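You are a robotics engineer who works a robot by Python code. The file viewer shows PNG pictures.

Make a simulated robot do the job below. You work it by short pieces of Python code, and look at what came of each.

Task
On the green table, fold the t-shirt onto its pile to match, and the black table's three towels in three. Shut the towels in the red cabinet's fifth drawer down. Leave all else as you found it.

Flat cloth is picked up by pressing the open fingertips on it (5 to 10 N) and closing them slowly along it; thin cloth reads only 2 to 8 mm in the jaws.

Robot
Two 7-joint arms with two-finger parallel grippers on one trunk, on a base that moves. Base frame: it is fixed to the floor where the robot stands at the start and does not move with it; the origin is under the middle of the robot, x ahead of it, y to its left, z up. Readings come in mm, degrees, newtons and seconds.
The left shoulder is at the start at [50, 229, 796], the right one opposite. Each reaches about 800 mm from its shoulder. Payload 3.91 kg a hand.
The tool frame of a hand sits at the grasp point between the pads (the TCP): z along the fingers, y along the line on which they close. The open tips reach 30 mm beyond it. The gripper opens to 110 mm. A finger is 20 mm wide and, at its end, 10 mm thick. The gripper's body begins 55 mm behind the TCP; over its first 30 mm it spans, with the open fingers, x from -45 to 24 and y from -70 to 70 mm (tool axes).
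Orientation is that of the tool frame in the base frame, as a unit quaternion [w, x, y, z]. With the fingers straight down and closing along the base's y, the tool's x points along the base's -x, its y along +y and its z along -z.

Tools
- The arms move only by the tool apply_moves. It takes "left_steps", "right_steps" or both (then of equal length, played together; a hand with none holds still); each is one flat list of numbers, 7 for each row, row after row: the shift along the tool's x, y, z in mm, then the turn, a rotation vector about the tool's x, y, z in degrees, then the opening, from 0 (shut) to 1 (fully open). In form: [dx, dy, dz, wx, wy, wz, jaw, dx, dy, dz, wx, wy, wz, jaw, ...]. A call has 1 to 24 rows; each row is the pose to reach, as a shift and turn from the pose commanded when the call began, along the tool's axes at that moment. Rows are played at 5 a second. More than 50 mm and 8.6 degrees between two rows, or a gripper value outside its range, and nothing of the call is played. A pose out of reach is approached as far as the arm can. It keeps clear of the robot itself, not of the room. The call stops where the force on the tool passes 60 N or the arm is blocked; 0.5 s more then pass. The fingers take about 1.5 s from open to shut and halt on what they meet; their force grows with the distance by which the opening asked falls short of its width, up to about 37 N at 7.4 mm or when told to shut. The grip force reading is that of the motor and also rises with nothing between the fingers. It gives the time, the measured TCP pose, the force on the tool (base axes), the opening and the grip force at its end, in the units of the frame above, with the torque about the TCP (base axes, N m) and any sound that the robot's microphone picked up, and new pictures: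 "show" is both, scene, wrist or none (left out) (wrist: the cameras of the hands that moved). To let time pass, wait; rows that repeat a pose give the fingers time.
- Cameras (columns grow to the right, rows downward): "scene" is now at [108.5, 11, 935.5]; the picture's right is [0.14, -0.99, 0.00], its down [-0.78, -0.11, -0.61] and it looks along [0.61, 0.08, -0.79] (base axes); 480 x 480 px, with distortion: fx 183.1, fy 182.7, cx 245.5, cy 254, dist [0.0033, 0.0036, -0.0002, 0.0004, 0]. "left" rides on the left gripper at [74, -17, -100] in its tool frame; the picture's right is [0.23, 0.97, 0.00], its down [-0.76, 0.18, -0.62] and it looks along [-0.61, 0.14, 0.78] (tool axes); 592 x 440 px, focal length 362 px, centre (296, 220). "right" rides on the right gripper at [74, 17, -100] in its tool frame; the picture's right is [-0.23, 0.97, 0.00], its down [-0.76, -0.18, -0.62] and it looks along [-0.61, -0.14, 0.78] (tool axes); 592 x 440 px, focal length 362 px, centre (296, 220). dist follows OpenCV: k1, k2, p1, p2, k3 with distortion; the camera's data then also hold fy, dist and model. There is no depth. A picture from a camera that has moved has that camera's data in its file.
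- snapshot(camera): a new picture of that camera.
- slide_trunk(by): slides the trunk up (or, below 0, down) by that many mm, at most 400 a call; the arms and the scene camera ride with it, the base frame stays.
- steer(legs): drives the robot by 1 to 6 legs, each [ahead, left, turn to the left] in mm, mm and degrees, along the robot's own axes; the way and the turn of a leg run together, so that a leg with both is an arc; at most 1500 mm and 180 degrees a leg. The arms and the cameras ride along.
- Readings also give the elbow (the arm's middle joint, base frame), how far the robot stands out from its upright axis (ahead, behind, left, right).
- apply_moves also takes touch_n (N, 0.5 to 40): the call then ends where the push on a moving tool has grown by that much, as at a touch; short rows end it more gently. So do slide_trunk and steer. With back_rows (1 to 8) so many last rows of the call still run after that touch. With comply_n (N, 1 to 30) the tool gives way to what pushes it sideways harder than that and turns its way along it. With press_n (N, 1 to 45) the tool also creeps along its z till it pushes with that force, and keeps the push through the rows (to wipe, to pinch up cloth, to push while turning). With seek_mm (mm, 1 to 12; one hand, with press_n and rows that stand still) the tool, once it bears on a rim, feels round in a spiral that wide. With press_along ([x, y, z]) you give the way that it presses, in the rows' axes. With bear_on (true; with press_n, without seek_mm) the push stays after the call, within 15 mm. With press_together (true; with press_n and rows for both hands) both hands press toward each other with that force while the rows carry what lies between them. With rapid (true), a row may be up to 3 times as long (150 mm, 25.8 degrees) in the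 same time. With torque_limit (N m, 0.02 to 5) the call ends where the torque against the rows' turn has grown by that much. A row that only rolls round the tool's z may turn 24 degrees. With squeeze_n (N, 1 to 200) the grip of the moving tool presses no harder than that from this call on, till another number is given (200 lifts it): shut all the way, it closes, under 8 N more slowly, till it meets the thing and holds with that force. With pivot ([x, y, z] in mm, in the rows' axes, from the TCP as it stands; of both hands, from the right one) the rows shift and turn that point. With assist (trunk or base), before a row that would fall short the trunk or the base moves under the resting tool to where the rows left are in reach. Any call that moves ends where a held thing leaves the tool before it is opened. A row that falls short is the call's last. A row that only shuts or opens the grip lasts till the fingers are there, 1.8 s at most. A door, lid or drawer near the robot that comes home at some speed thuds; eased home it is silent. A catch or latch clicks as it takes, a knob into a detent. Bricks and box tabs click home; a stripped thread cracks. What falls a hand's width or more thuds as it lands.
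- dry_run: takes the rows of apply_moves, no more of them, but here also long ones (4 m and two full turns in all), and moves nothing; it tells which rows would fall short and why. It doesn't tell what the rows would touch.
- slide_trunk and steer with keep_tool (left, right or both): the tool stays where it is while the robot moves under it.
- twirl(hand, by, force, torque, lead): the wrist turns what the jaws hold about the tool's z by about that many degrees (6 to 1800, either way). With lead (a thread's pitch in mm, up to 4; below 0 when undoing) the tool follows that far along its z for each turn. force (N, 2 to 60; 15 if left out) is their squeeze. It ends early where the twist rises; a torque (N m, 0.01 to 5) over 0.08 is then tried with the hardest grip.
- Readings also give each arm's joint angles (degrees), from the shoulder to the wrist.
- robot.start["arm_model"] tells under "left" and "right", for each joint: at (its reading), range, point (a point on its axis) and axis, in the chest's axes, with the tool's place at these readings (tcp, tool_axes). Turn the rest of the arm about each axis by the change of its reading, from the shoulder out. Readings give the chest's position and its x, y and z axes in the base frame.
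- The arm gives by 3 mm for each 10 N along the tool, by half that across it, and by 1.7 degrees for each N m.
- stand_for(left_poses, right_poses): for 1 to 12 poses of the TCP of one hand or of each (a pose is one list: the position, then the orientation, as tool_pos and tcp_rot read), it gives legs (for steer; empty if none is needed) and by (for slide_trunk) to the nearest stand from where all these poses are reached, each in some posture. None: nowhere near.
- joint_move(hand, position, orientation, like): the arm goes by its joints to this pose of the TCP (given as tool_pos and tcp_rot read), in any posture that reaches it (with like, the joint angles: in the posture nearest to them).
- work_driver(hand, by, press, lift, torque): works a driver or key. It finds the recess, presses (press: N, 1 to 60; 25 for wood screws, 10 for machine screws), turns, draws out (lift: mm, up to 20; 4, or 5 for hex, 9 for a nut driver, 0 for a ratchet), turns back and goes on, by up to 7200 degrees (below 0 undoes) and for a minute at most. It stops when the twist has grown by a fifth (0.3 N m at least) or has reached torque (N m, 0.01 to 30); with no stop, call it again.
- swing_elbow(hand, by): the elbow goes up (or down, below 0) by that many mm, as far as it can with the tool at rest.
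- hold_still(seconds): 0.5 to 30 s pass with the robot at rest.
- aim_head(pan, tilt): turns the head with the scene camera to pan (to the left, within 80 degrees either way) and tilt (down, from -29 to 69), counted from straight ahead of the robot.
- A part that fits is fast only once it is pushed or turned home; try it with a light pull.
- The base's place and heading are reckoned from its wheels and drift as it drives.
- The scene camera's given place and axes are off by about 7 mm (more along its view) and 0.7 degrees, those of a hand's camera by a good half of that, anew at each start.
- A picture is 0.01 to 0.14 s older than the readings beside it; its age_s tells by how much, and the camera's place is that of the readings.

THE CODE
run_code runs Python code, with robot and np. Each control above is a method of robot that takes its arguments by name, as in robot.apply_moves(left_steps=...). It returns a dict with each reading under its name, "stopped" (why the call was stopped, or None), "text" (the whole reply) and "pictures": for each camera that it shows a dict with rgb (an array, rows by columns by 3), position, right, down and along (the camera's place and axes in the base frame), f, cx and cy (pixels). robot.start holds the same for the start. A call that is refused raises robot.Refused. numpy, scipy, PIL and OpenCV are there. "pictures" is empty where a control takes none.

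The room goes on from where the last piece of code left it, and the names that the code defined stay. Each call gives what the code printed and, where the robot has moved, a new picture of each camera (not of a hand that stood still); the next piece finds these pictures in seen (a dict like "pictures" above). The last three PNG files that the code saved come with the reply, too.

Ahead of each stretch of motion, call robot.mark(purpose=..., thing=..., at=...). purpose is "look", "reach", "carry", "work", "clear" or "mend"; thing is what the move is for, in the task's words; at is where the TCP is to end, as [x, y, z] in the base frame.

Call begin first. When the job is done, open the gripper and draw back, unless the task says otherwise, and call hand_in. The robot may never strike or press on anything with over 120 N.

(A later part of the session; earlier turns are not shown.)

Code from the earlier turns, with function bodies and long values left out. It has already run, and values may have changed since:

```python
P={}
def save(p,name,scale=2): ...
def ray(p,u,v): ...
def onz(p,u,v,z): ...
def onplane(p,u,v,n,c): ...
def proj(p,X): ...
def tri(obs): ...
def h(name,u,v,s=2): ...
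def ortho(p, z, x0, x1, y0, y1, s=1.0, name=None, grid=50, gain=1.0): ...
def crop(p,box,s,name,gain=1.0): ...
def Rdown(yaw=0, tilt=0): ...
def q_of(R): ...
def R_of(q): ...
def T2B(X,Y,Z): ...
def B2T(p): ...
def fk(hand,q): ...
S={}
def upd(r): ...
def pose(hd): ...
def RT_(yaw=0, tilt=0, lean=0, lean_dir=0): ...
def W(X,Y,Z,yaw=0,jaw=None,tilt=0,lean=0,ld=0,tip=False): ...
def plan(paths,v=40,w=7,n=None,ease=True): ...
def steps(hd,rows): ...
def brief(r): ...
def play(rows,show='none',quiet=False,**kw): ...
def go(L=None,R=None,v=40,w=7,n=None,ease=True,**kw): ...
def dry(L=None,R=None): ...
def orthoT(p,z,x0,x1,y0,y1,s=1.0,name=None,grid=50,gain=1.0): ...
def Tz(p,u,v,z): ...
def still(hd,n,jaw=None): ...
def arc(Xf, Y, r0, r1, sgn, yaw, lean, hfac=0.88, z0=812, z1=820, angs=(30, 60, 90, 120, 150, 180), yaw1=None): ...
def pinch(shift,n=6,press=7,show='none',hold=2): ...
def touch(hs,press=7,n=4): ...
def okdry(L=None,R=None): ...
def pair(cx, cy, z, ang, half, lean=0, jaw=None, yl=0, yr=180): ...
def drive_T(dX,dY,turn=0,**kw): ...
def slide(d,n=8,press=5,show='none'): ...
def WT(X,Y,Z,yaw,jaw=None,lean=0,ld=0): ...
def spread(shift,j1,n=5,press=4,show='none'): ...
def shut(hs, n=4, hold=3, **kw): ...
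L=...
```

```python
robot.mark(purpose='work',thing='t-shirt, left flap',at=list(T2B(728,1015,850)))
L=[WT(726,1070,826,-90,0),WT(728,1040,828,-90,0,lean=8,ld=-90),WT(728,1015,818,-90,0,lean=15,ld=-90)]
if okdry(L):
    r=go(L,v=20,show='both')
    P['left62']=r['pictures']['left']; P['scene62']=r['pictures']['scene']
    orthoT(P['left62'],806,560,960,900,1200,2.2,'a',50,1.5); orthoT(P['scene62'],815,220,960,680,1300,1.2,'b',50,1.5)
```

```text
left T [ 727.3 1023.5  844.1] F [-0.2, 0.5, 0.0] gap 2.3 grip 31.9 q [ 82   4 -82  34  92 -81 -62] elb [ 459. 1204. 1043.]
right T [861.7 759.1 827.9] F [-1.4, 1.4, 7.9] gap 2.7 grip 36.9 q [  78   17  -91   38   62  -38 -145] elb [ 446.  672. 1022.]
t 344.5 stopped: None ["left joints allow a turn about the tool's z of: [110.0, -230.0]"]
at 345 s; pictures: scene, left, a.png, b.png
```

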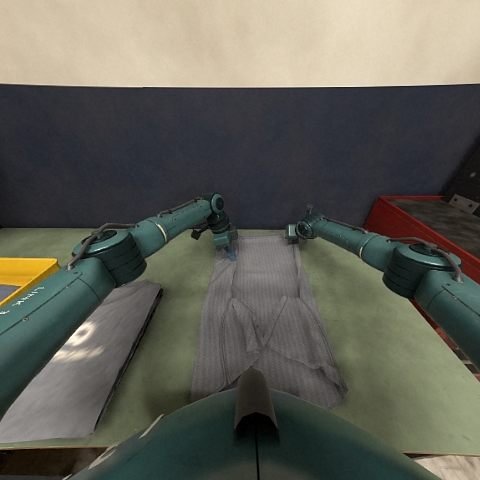

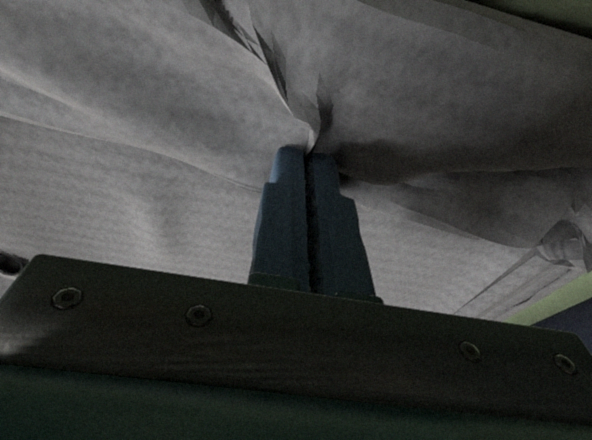

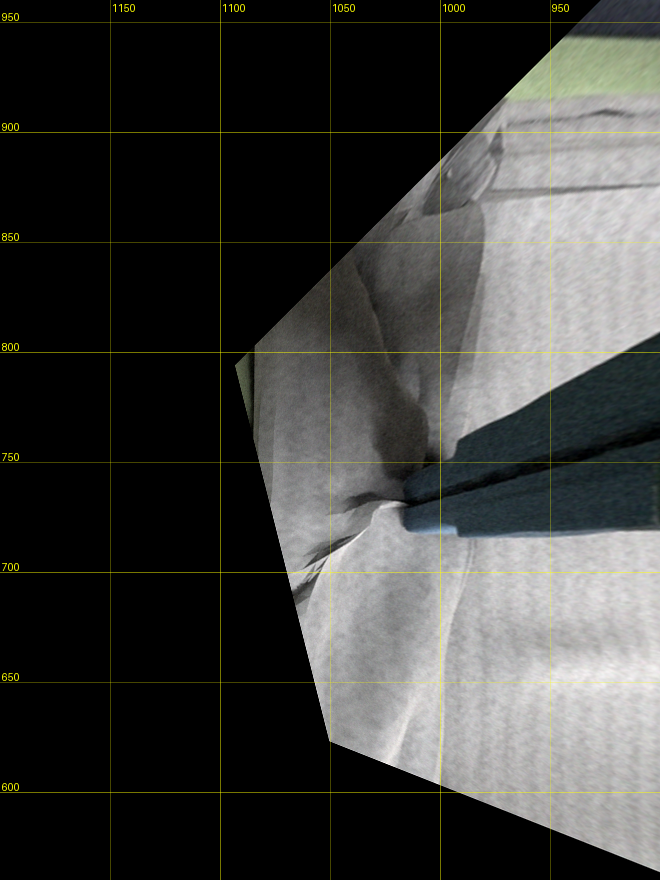

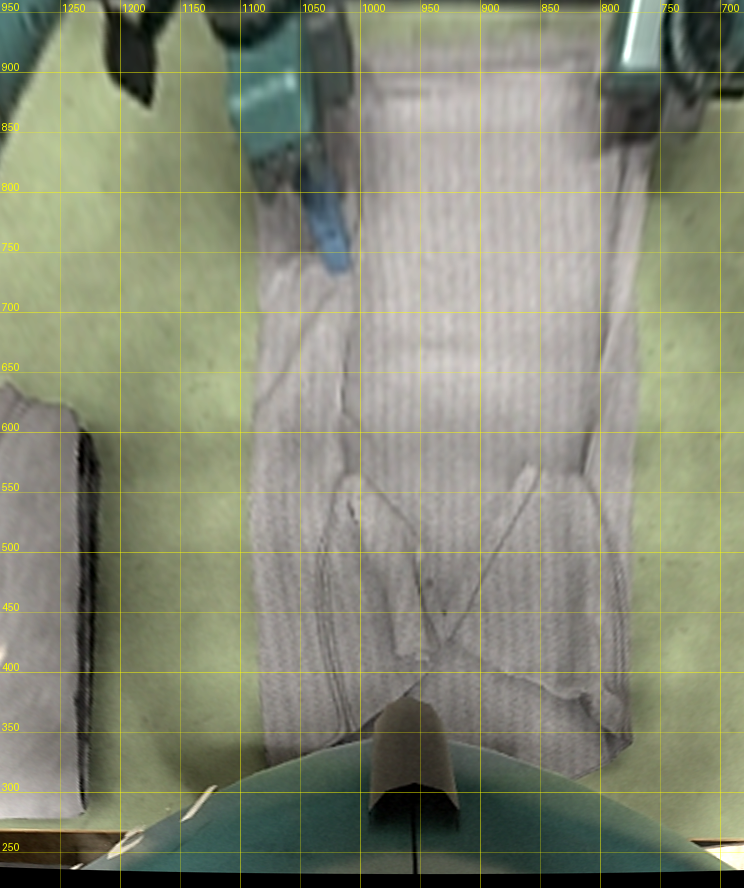

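```python
robot.mark(purpose='reach',thing='t-shirt, right shoulder edge',at=list(T2B(380,787,870)))
L=[WT(728,1010,816,-90,0.25,lean=15,ld=-90),WT(722,998,850,-90,0.3,lean=15,ld=-90),WT(560,890,885,-90,0.31,lean=12,ld=-90),WT(380,787,840,-90,0.31,lean=10,ld=-90)]
print(okdry(L+[WT(380,785,805,-90,0.31,lean=10,ld=-90)]))
if okdry(L):
    r=go(L,show='both')
    P['left63']=r['pictures']['left']; P['scene63']=r['pictures']['scene']
    orthoT(P['left63'],806,240,640,680,980,2.2,'a',50,1.5); orthoT(P['scene63'],815,220,960,680,1300,1.2,'b',50,1.5)
```

```text
True
left T [379.8 792.6 868.1] F [0.3, 0.1, 0.2] gap 33.1 grip 0.1 q [ 86 -12 -92  95  83 -80  18] elb [ 450. 1117. 1061.]
right T [861.7 759.1 827.9] F [-1.0, 1.2, 8.4] gap 2.7 grip 36.6 q [  78   17  -91   38   62  -38 -145] elb [ 446.  670. 1021.]
t 348.1 stopped: None ["left joints allow a turn about the tool's z of: [170.0, -150.0]"]
at 348 s; pictures: scene, left, a.png, b.png
```

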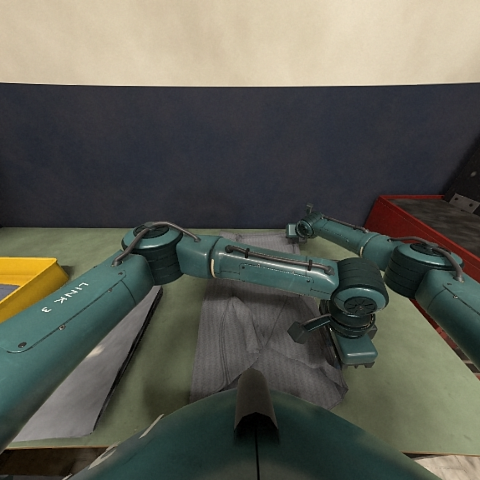

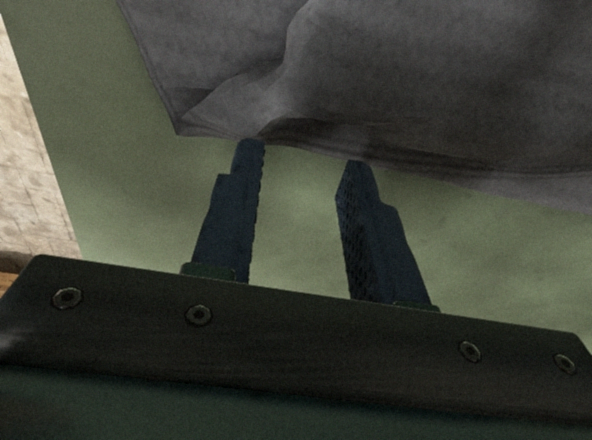

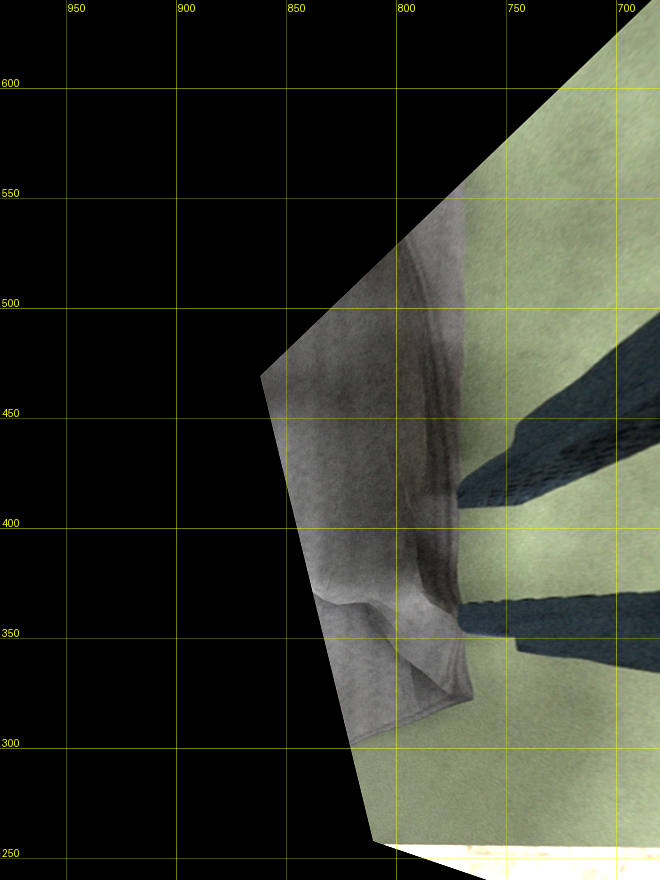

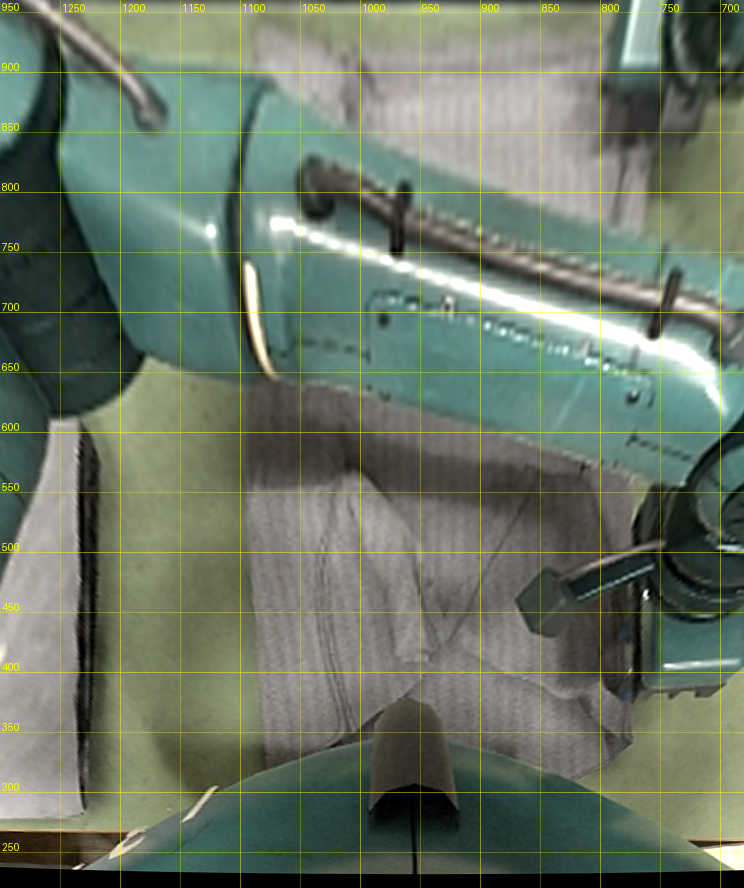

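```python
robot.mark(purpose='reach',thing='t-shirt, right shoulder edge',at=list(T2B(368,787,838)))
L=[WT(368,787,809,-90,0.31,lean=3,ld=-90)]
if okdry(L):
    go(L,v=20)
    touch(['left'],n=4)
    r=shut(['left'],n=3,hold=3,press_n=7)
print(okdry([WT(364,810,842,-90,0,lean=3,ld=-90),WT(362,850,845,-90,0,lean=0),WT(360,890,822,-90,0,lean=10,ld=90)],[WT(878,785,850,180,0,lean=46),WT(872,840,862,180,0,lean=47),WT(868,896,826,180,0,lean=49)]))
```

```text
left T [368.3 788.3 839.3] F [0.1, 0.4, 0.3] gap 33.1 grip 0.1 q [ 85 -17 -96  90  84 -83  18] elb [ 440. 1089. 1052.]
right T [861.7 759.1 827.9] F [-1.2, 1.3, 8.4] gap 2.7 grip 37.2 q [  78   17  -91   38   62  -38 -145] elb [ 446.  670. 1021.]
t 349.8 stopped: None ["left joints allow a turn about the tool's z of: [190.0, -160.0]"]
left T [368.1 787.8 834.2] F [-0.1, 0.9, 5.6] gap 33.1 grip 0.1 q [ 84 -17 -96  89  84 -82  18] elb [ 439. 1089. 1049.]
right T [861.7 759.1 827.9] F [-0.7, 1.3, 7.5] gap 2.7 grip 37.0 q [  78   17  -91   38   62  -38 -145] elb [ 446.  670. 1021.]
t 350.7 stopped: None ["left joints allow a turn about the tool's z of: [190.0, -160.0]"]
left T [368.3 787.6 833.8] F [1.0, -1.1, 8.6] gap 6.8 grip 5.8 q [ 84 -17 -96  89  83 -82  17] elb [ 439. 1090. 1048.]
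right T [861.7 759.1 827.9] F [-0.6, 1.2, 7.6] gap 2.7 grip 37.1 q [  78   17  -91   38   62  -38 -145] elb [ 446.  670. 1021.]
t 352.4 stopped: None ["left joints allow a turn about the tool's z of: [190.0, -160.0]"]
True
at 352 s; pictures: scene, left
```

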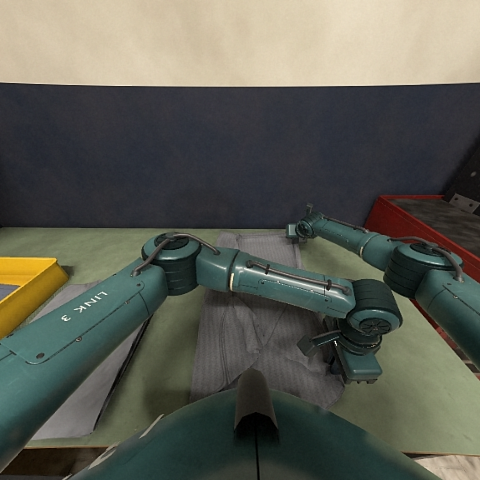

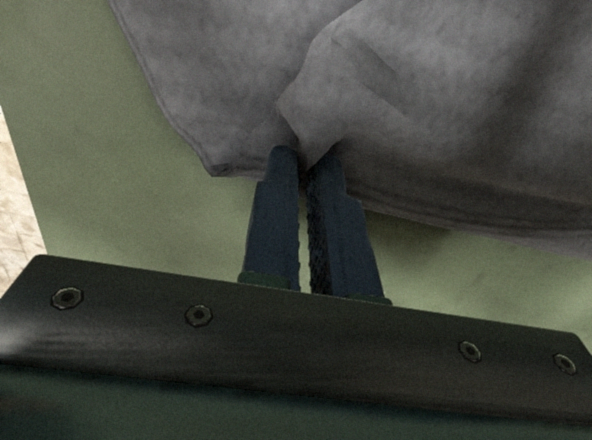

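```python
robot.mark(purpose='work',thing='t-shirt, right side fold',at=list(T2B(360,880,852)))
L=[WT(364,806,840,-90,0,lean=5,ld=-90),WT(360,845,846,-90,0,lean=15,ld=-90),WT(358,872,828,-90,0,lean=25,ld=-90)]
R=[WT(878,785,848,180,0,lean=46),WT(873,838,858,180,0,lean=47),WT(868,880,832,180,0,lean=49)]
if okdry(L,R):
    r=go(L,R,v=18,show='both')
    for k in('left','right','scene'): P[k+'64']=r['pictures'][k]
    orthoT(P['left64'],806,240,640,680,980,2.2,'a',50,1.5); orthoT(P['scene64'],815,220,960,680,1300,1.2,'b',50,1.5)
```

```text
left T [358.3 884.9 852.4] F [0.8, -0.4, -0.4] gap 3.0 grip 36.8 q [ 79  13 -93 124  68 -69  24] elb [ 453. 1250. 1021.]
right T [845.9 878.7 845.3] F [0.1, 0.1, 0.2] gap 2.7 grip 37.1 q [  80    8  -94   44   47  -45 -123] elb [ 455.  720. 1027.]
t 355.2 stopped: None ["left joints allow a turn about the tool's z of: [360.0, -180.0]", "right joints allow a turn about the tool's z of: [340.0, -60.0]"]
at 355 s; pictures: scene, right, left, a.png, b.png
```

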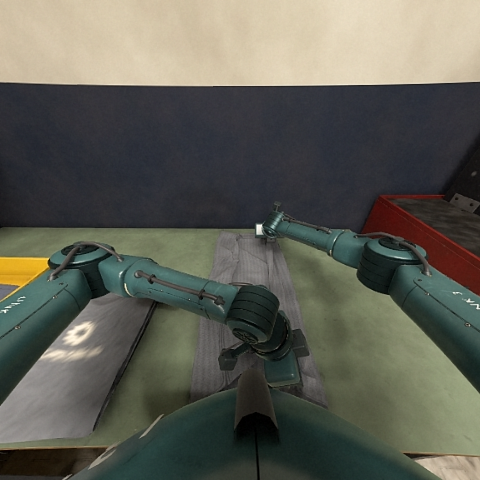

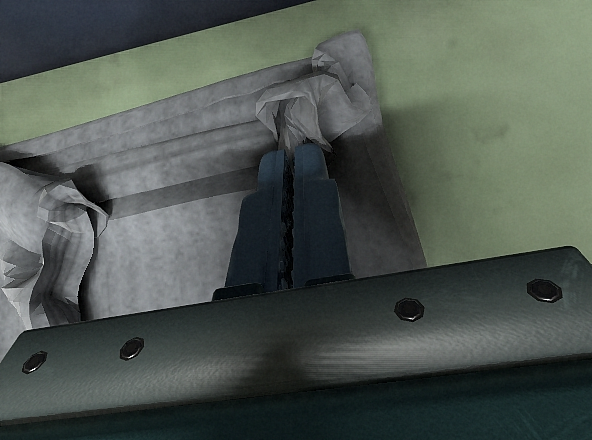

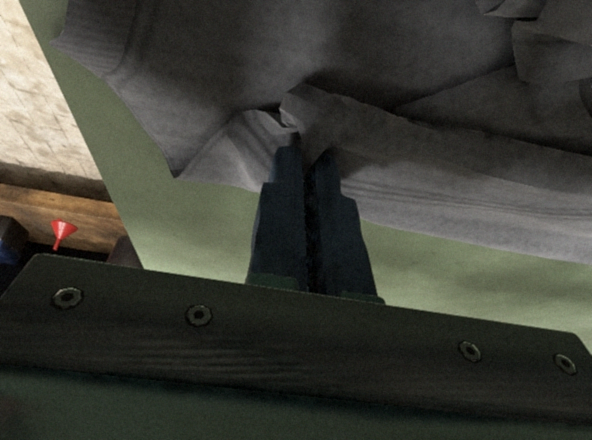

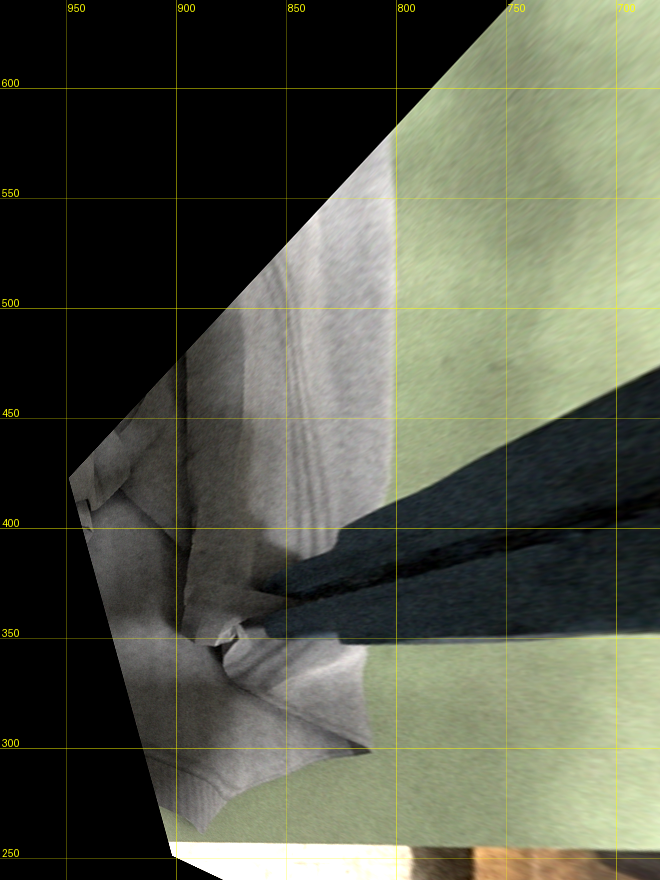

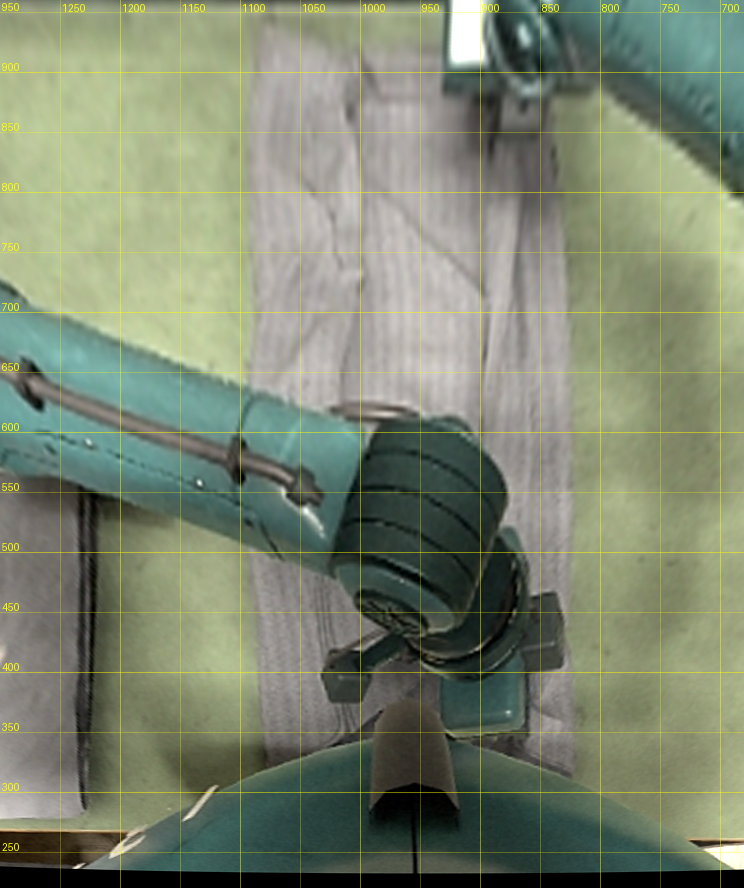

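```python
robot.mark(purpose='work',thing='t-shirt, right side fold',at=list(T2B(357,900,846)))
L=[WT(357,888,819,-90,0,lean=22,ld=-90)]
R=[WT(868,887,821,180,0,lean=49)]
if okdry(L,R):
    go(L,R,v=15)
robot.mark(purpose='clear',thing='t-shirt',at=list(T2B(420,1080,930)))
L=[WT(357,892,819,-90,0.27,lean=20,ld=-90),WT(358,910,855,-90,0.3,lean=18,ld=-90),WT(420,1130,900,-90,0.3,lean=0)]
R=[WT(864,888,822,180,0.22,lean=49),WT(835,888,852,180,0.25,lean=47),WT(660,760,900,135,0.3,lean=20)]
if okdry(L,R):
    r=go(L,R,v=40,show='both')
    for k in('left','right','scene'): P[k+'65']=r['pictures'][k]
    orthoT(P['scene65'],815,220,960,680,1300,1.2,'b',50,1.5)
```

```text
left T [356.2 899.5 846.5] F [0.9, -0.6, 0.2] gap 3.0 grip 36.9 q [ 80  14 -95 126  69 -70  24] elb [ 453. 1255. 1027.]
right T [845.3 887.4 840.5] F [-0.2, -0.5, 0.5] gap 2.7 grip 37.1 q [  80    7  -94   43   46  -44 -122] elb [ 455.  726. 1023.]
t 356.3 stopped: None ["left joints allow a turn about the tool's z of: [360.0, -180.0]", "right joints allow a turn about the tool's z of: [340.0, -60.0]"]
left T [ 421.3 1129.8  930.9] F [-0.3, 0.1, -0.3] gap 33.1 grip 0.0 q [ 94  50 -85 132  97 -94  -7] elb [ 368. 1424. 1097.]
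right T [650.1 759.5 928. ] F [0.1, 0.1, 0.0] gap 33.4 grip 0.1 q [ 86  44 -80  96  73 -85 -84] elb [ 384.  539. 1068.]
t 359.2 stopped: None ["left joints allow a turn about the tool's z of: [160.0, -180.0]", "right joints allow a turn about the tool's z of: [270.0, -90.0]"]
at 359 s; pictures: scene, right, left, b.png
```

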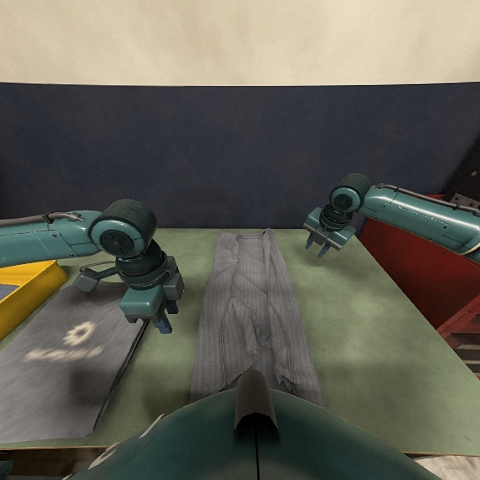

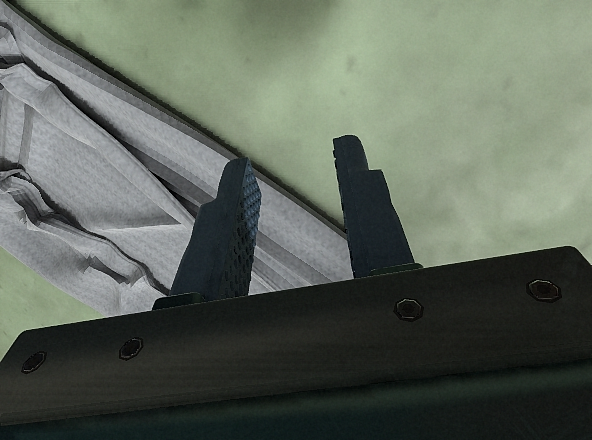

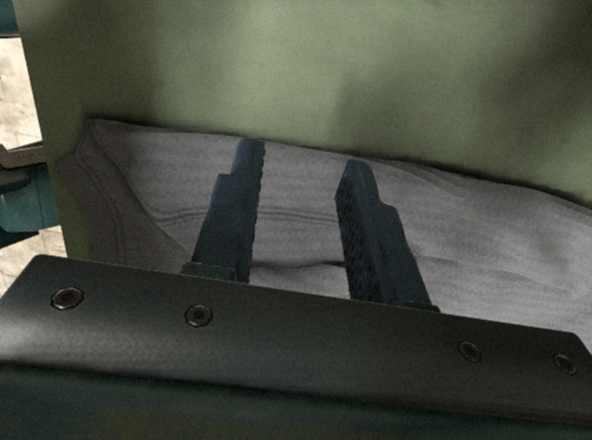

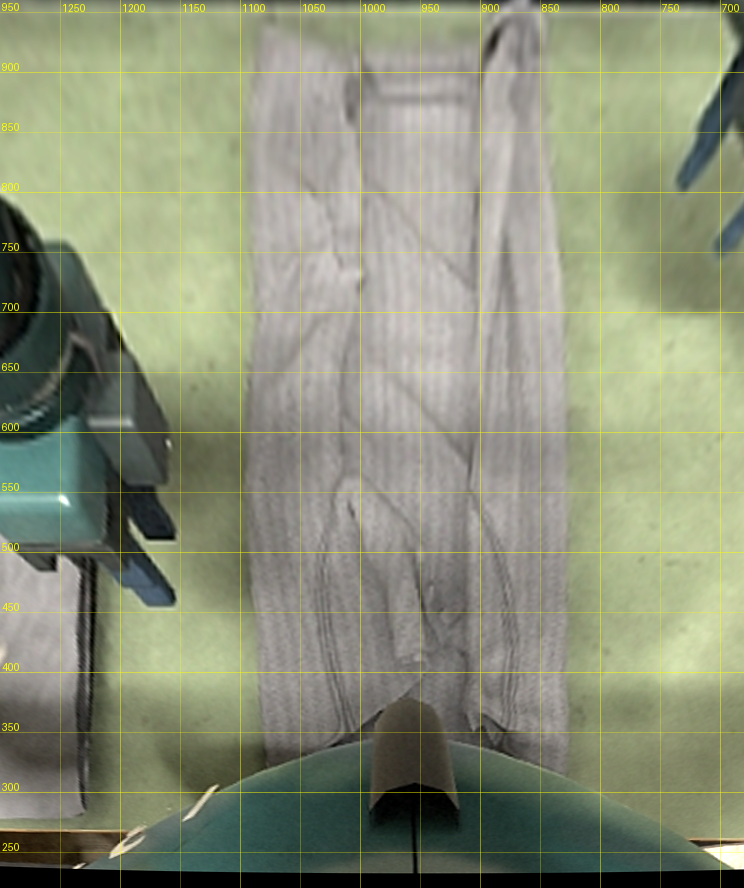

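```python
print([ (j['range']) for j in robot.start['arm_model']['left']['joints']] if 'joints' in robot.start['arm_model']['left'] else robot.start['arm_model']['left'])
orthoT(P['left65'],808,220,620,900,1200,2.2,'a',50,1.5)
for x0 in (385,400,420):
  for ln in (0,-10):
    l,r_=pair(x0,957,810,-90,103,lean=ln,jaw=0.3); l2,r2=pair(x0-95,957,805,-90,103,lean=ln,jaw=0.3)
    print(x0,ln,okdry([l,l2],[r_,r2]))
```

```text
{'at': [93.02, 63.96, -81.8, 129.5, 98.25, -97.89, 66.11], 'range': [[-66.0, 170.0], [-23.0, 147.0], [-147.0, 147.0], [2.0, 144.0], [-164.0, 164.0], [-115.0, 115.0], [-172.0, 172.0]], 'point': [[50.0, 164.6, 0.0], [50.0, 229.0, 0.0], [90.8, 312.6, 2.2], [203.5, 498.8, 11.0], [259.9, 420.1, 26.3], [341.6, 235.1, 53.1], [341.3, 235.3, -1.9]], 'axis': [[0.0, -1.0, 0.0], [-0.0527, 0.0, 0.9986], [-0.4384, -0.8985, -0.0231], [0.1801, -0.0626, -0.9817], [-0.4005, 0.9068, -0.1313], [-0.915, -0.4035, 0.004], [0.0061, -0.004, 1.0]], 'slides': [False, False, False, False, False, False, False], 'tcp': [340.5, 235.9, -136.9], 'tool_axes': [[-1.0, 0.0016, 0.0061], [0.0016, 1.0, 0.004], [-0.0061, 0.004, -1.0]]}
left hand would fall short: row 2 (row 2: joint 4 at its end (1 is at the shoulder); short by 30.0 mm and 0.0 degrees; the last pose is in reach with the trunk moved by 100.0 mm; with assist the robot looks for a place from which the rows are in reach)
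right hand would fall short: row 2 (row 2: joint 4 at its end (1 is at the shoulder); short by 50.0 mm and 0.0 degrees; the last pose is in reach with the trunk moved by 100.0 mm; with assist the robot looks for a place from which the rows are in reach)
385 0 False
right hand would fall short: row 2 (row 2: joint 4 at its end (1 is at the shoulder); short by 11.0 mm and 0.0 degrees; the last pose is in reach with the trunk moved by 50.0 mm; with assist the robot looks for a place from which the rows are in reach)
385 -10 False
left hand would fall short: row 2 (row 2: joint 4 at its end (1 is at the shoulder); short by 14.0 mm and 0.0 degrees; the last pose is in reach with the trunk moved by 50.0 mm; with assist the robot looks for a place from which the rows are in reach)
right hand would fall short: row 2 (row 2: joint 4 at its end (1 is at the shoulder); short by 35.0 mm and 0.0 degrees; the last pose is in reach with the trunk moved by 100.0 mm; with assist the robot looks for a place from which the rows are in reach)
400 0 False
400 -10 True
right hand would fall short: row 2 (row 2: joint 4 at its end (1 is at the shoulder); short by 14.0 mm and 0.0 degrees; the last pose is in reach with the trunk moved by 50.0 mm; with assist the robot looks for a place from which the rows are in reach)
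420 0 False
420 -10 True
at 359 s; pictures: scene, a.png
```

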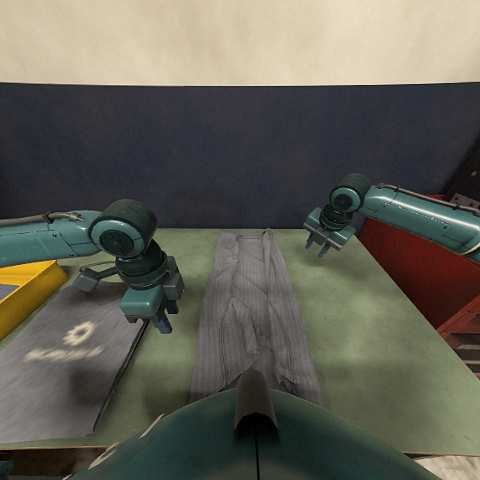

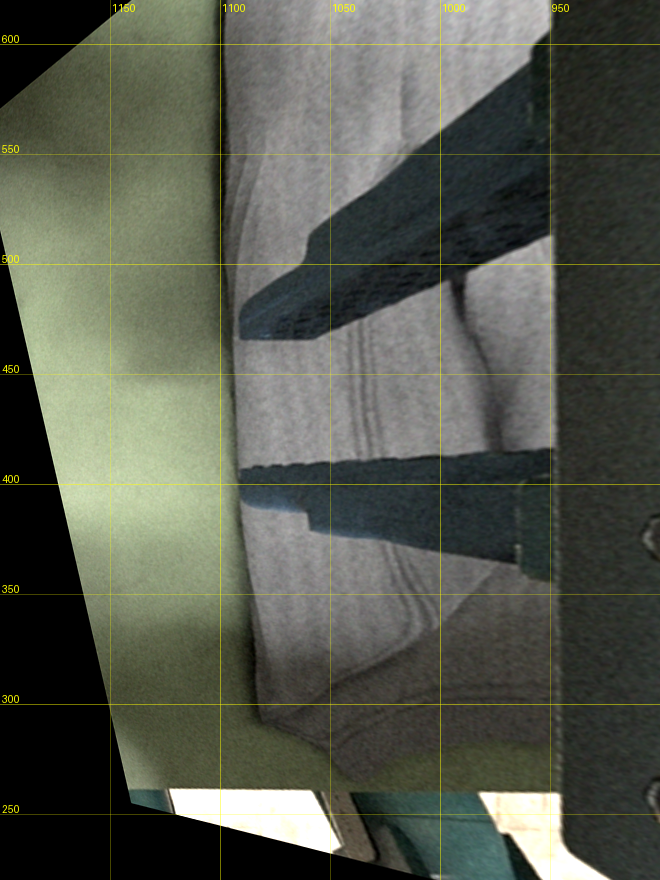

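```python
robot.mark(purpose='reach',thing='t-shirt shoulders',at=list(T2B(380,1060,840)))
r=drive_T(-322,-16)
l0,r0=pair(380,958,845,-90,103,lean=16,jaw=0.15)
l,r_=pair(385,958,812,-90,103,lean=16,jaw=0.15); l2,r2=pair(285,958,805,-90,103,lean=16,jaw=0.15)
print(okdry([l0,l,l2],[r0,r_,r2]))
P['scene66']=r['pictures']['scene']
orthoT(P['scene66'],815,150,960,680,1300,1.2,'b',50,1.5)
```

```text
left T [ 104.4 1115.1  930.5] F [0.1, 0.6, -0.1] gap 33.1 grip 0.0 q [ 94  50 -85 132  97 -94  -7] elb [  51. 1410. 1097.]
right T [332.5 744.6 927.8] F [0.2, 0.1, -0.2] gap 33.4 grip 0.0 q [ 86  45 -80  96  73 -85 -84] elb [  66.  524. 1068.]
t 361.4 stopped: None []
base T [-219.1  956.8 1081.3] heading T -0.5 [580.0, 300.0, 510.0, 500.0]
True
at 361 s; pictures: scene, right, left, b.png
```

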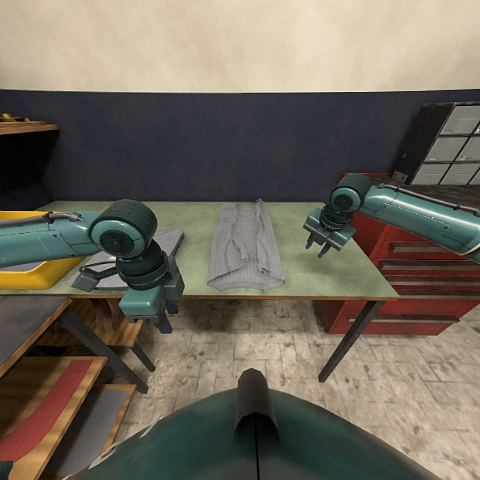

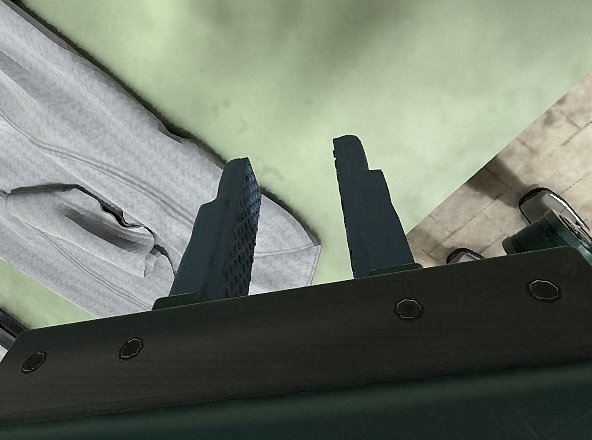

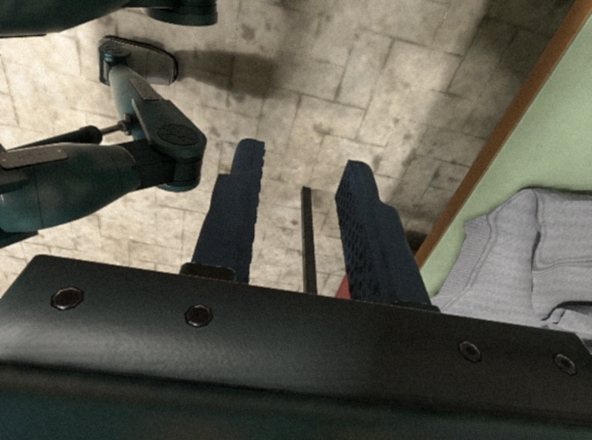

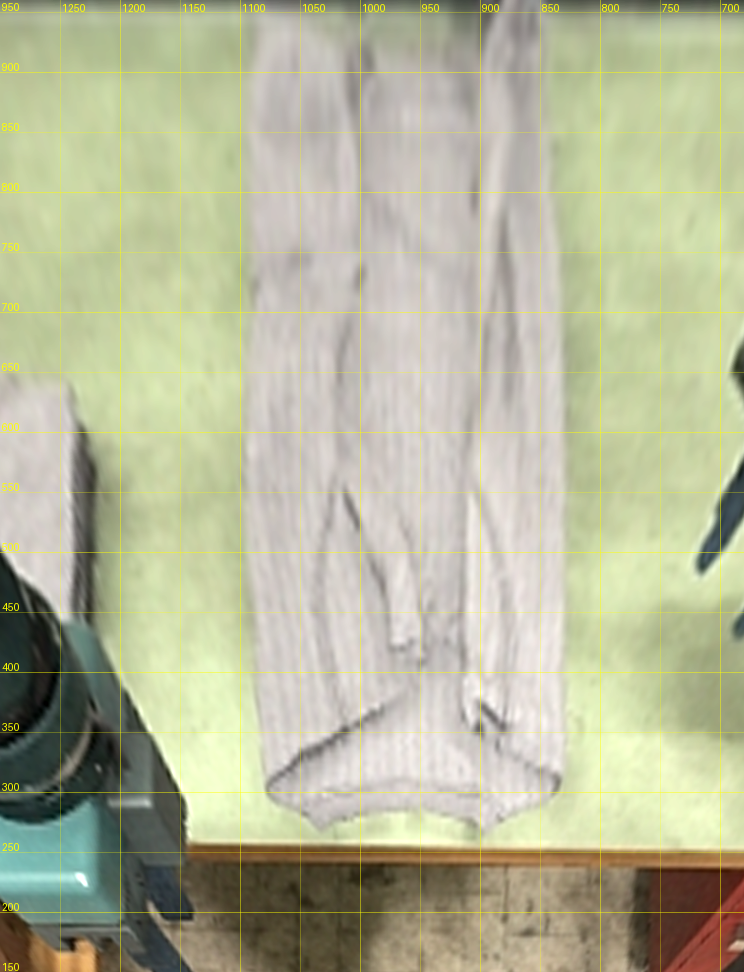

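```python
l0,r0=pair(365,958,860,-90,103,lean=16,jaw=0.15)
l,r_=pair(385,958,812,-90,101,lean=16,jaw=0.15)
go([l0,l],[r0,r_])
touch(['left','right'],press=6,n=4)
robot.mark(purpose='work',thing='t-shirt, slide to the table edge',at=list(T2B(278,1060,835)))
r=slide({'left':(-100,0),'right':(-100,0)},n=8,press=5,show='both')
for k in('left','right','scene'): P[k+'67']=r['pictures'][k]
orthoT(P['scene67'],815,100,960,680,1300,1.2,'b',50,1.5)
```

```text
left T [ 376.9 1059.1  841.1] F [-0.2, 0.5, -0.6] gap 17.9 grip 0.1 q [ 84  22 -92  74  73 -75 -35] elb [ 128. 1284. 1052.]
right T [376.9 857.6 840.9] F [0.3, 0.0, 0.0] gap 16.7 grip 0.1 q [ 78  21 -81  74  65 -82 -38] elb [ 122.  636. 1021.]
t 365.3 stopped: None ["left joints allow a turn about the tool's z of: [130.0, -250.0]", "right joints allow a turn about the tool's z of: [250.0, -130.0]"]
left T [ 378.7 1058.9  836.3] F [-1.6, 1.1, 5.2] gap 16.0 grip 0.1 q [ 84  22 -92  73  73 -75 -36] elb [ 128. 1282. 1049.]
right T [378.7 857.6 835.1] F [-1.3, 0.0, 4.6] gap 16.7 grip 0.2 q [ 77  20 -81  72  65 -81 -39] elb [ 122.  639. 1019.]
t 366.4 stopped: None ["left joints allow a turn about the tool's z of: [130.0, -250.0]", "right joints allow a turn about the tool's z of: [250.0, -130.0]"]
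left T [ 283.8 1058.3  835.9] F [4.2, 0.5, 16.2] gap 14.8 grip 0.1 q [ 83  32 -92 100  67 -79 -18] elb [ 107. 1332. 1046.]
right T [283.5 858.  834.4] F [4.8, -0.1, 14.8] gap 15.6 grip 0.0 q [ 74  31 -81 100  61 -86 -22] elb [  97.  587. 1006.]
t 368.4 stopped: None ["left joints allow a turn about the tool's z of: [160.0, -230.0]", "right joints allow a turn about the tool's z of: [230.0, -160.0]"]
at 369 s; pictures: scene, right, left, b.png
```

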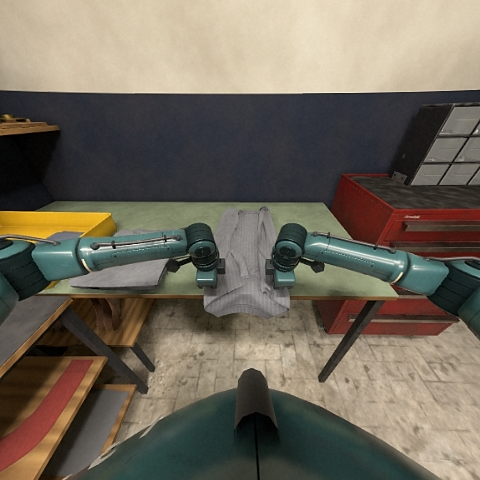

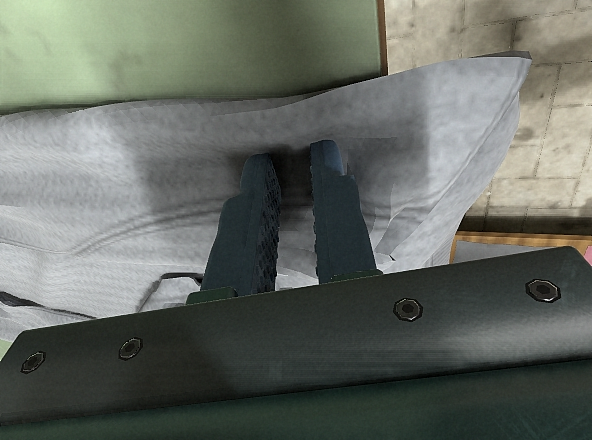

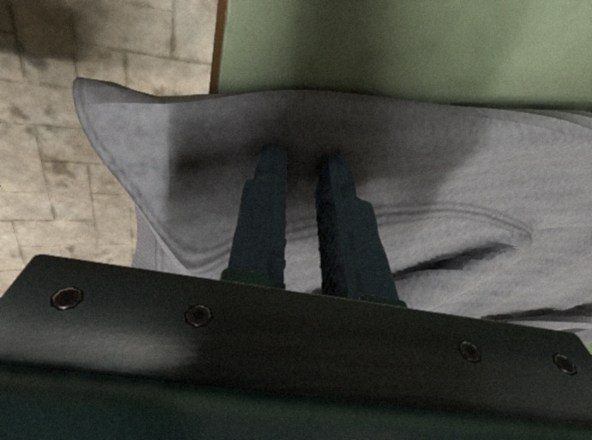

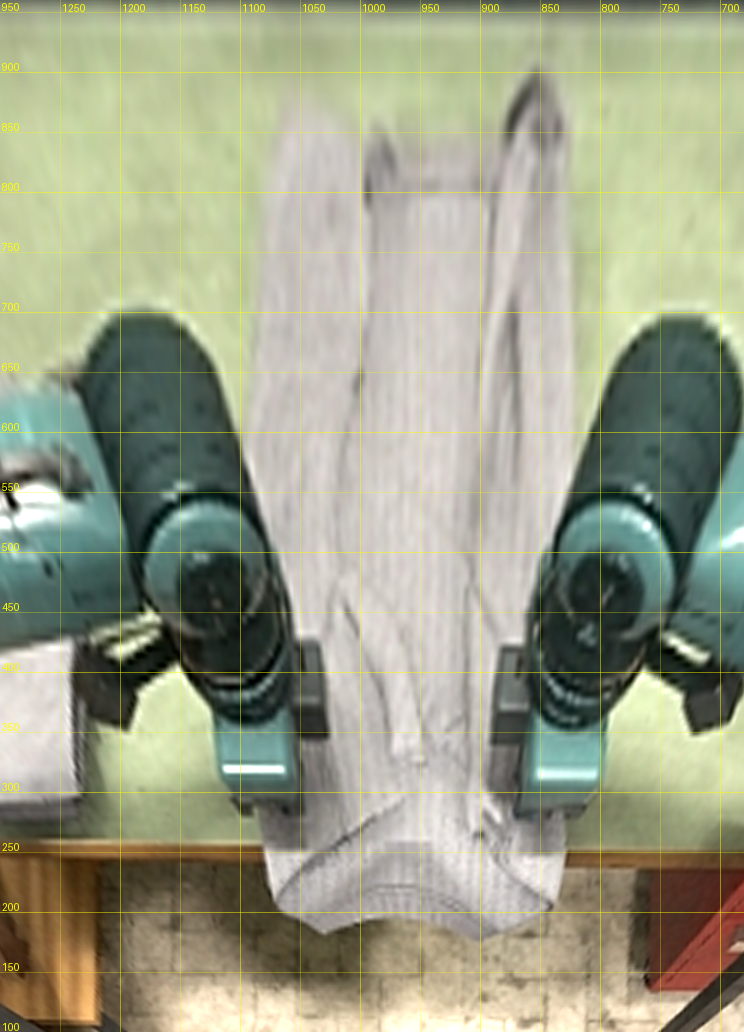

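```python
crop(P['scene65'],(210,215,290,265),10,'a',1.3); crop(P['scene66'],(210,190,290,240),10,'b',1.0); crop(P['scene67'],(190,270,310,330),8,'c',1.0)
```

```text
at 369 s; pictures: a.png, b.png, c.png
```

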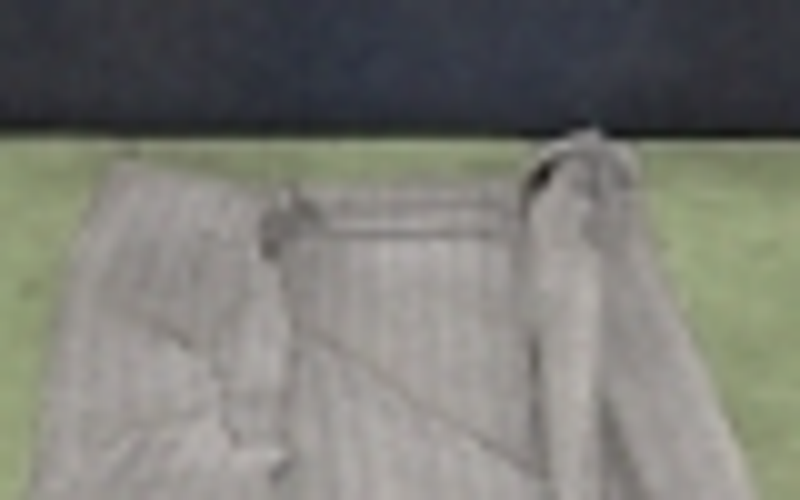

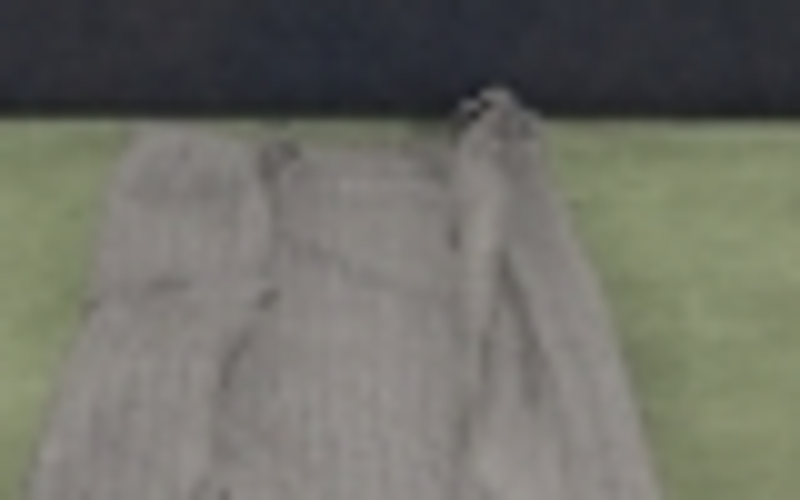

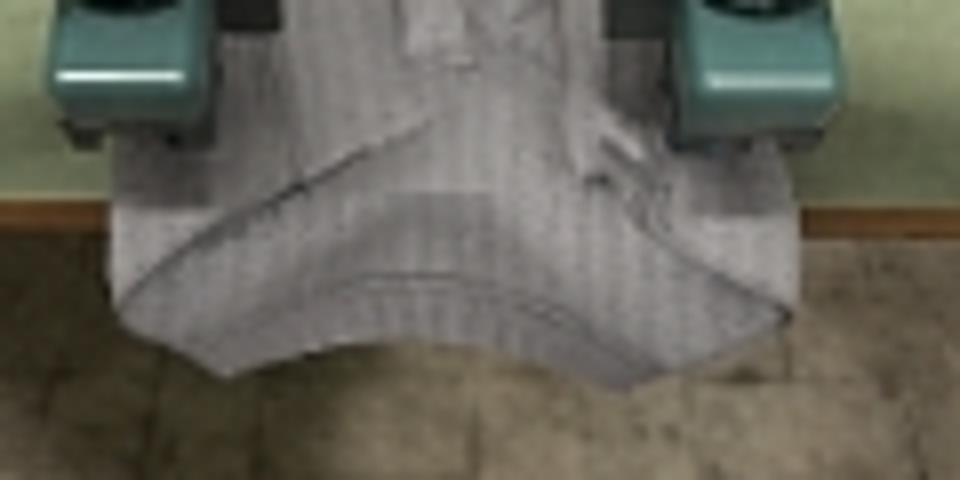

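```python
def T3(obs):
    X,e=tri(obs); return B2T(X).round(0),e
print('knot',T3([(P['scene65'],210+59,215+12.8),(P['scene66'],210+49.5,190+8.8)]))
print('Lcorner',T3([(P['left67'],77,80),(P['scene67'],190+116/8,270+312/8)]))
print('Rcorner',T3([(P['right67'],530,55),(P['scene67'],190+792/8,270+318/8)]))
for z in(790,800,810): print(z,Tz(P['left67'],77,80,z),Tz(P['right67'],530,55,z))
def hp(X,z,lean,jaw,half=105,cy=958): return pair(X,cy,z,-90,half,lean=lean,jaw=jaw)
seq=[hp(280,850,20,0.3),hp(190,880,45,0.5),hp(140,830,80,0.6),hp(160,802,90,0.6),hp(248,802,90,0.6)]
print(okdry([s[0] for s in seq],[s[1] for s in seq]))
```

```text
knot (array([882., 875., 861.]), [1.9, 1.9])
Lcorner (array([ 216., 1076.,  796.]), [3.2, 3.2])
Rcorner (array([213., 831., 796.]), [2.6, 2.6])
790 [ 213.7 1076.4  790. ] [210.7 831.  790. ]
800 [ 215.4 1080.4  800. ] [212.8 827.5 800. ]
810 [ 217.2 1084.5  810. ] [214.8 824.  810. ]
left hand would fall short: row 3 (row 3: joint 4 at its end (1 is at the shoulder); short by 66.0 mm and 26.0 degrees; another posture of the arm reaches the last pose; with assist the robot looks for a place from which the rows are in reach)
right hand would fall short: row 3 (row 3: the arm would meet the robot's body; short by 24.0 mm and 10.0 degrees; another posture of the arm reaches the last pose; with assist the robot looks for a place from which the rows are in reach)
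False
at 369 s; pictures: scene
```

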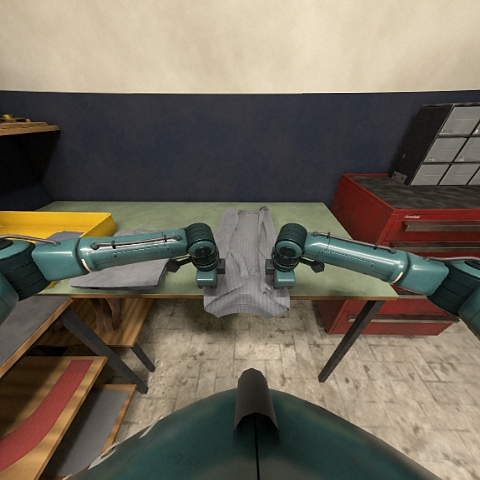

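```python
def hp(X,z,lean,jaw,half=106,cy=954): return pair(X,cy,z,-90,half,lean=lean,jaw=jaw)
for ln,x in((80,185),(72,190),(65,195)):
    seq=[hp(275,850,22,0.3),hp(215,860,45,0.55),hp(x,830,ln-5,0.6),hp(x+5,802,ln,0.6),hp(250,800,ln+5,0.55)]
    print(ln,okdry([s[0] for s in seq],[s[1] for s in seq]))
```

```text
80 True
72 True
65 True
at 369 s; pictures: scene
```

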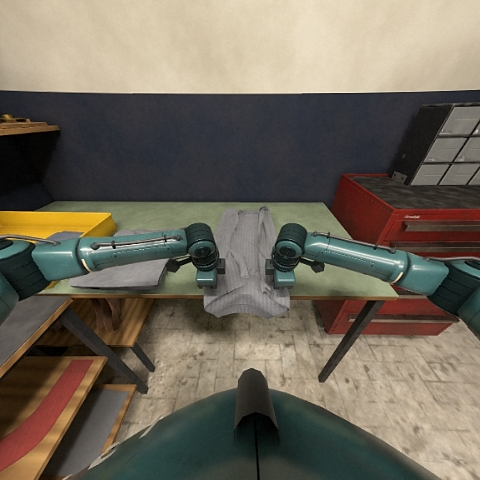

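```python
robot.mark(purpose='reach',thing='t-shirt shoulder corners',at=list(T2B(150,1060,805)))
s0=pair(282,958,806.5,-90,101,lean=16,jaw=0.15)
seq=[s0,hp(270,850,22,0.3),hp(208,860,45,0.55),hp(178,830,75,0.6),hp(184,800,80,0.6)]
L=[s[0] for s in seq];R=[s[1] for s in seq]
if okdry(L,R):
    r=go(L,R,show='both')
    for k in('left','right','scene'): P[k+'68']=r['pictures'][k]
    save(P['left68'],'a',1.5); save(P['right68'],'b',1.5); crop(P['scene68'],(170,250,330,370),6,'c')
```

```text
left T [ 151.3 1061.   797.5] F [0.7, 3.2, -3.6] gap 66.1 grip 0.1 q [  62   28 -126  127  -32 -110   24] elb [  78. 1319.  940.]
right T [151.9 848.  798.1] F [0.1, 0.3, -0.4] gap 65.0 grip 0.1 q [  53   35 -115  128  -40 -104   15] elb [ 37. 567. 913.]
t 371.8 stopped: None ["left joints allow a turn about the tool's z of: [200.0, -190.0]", "right joints allow a turn about the tool's z of: [190.0, -200.0]"]
at 372 s; pictures: scene, right, left, a.png, b.png, c.png
```

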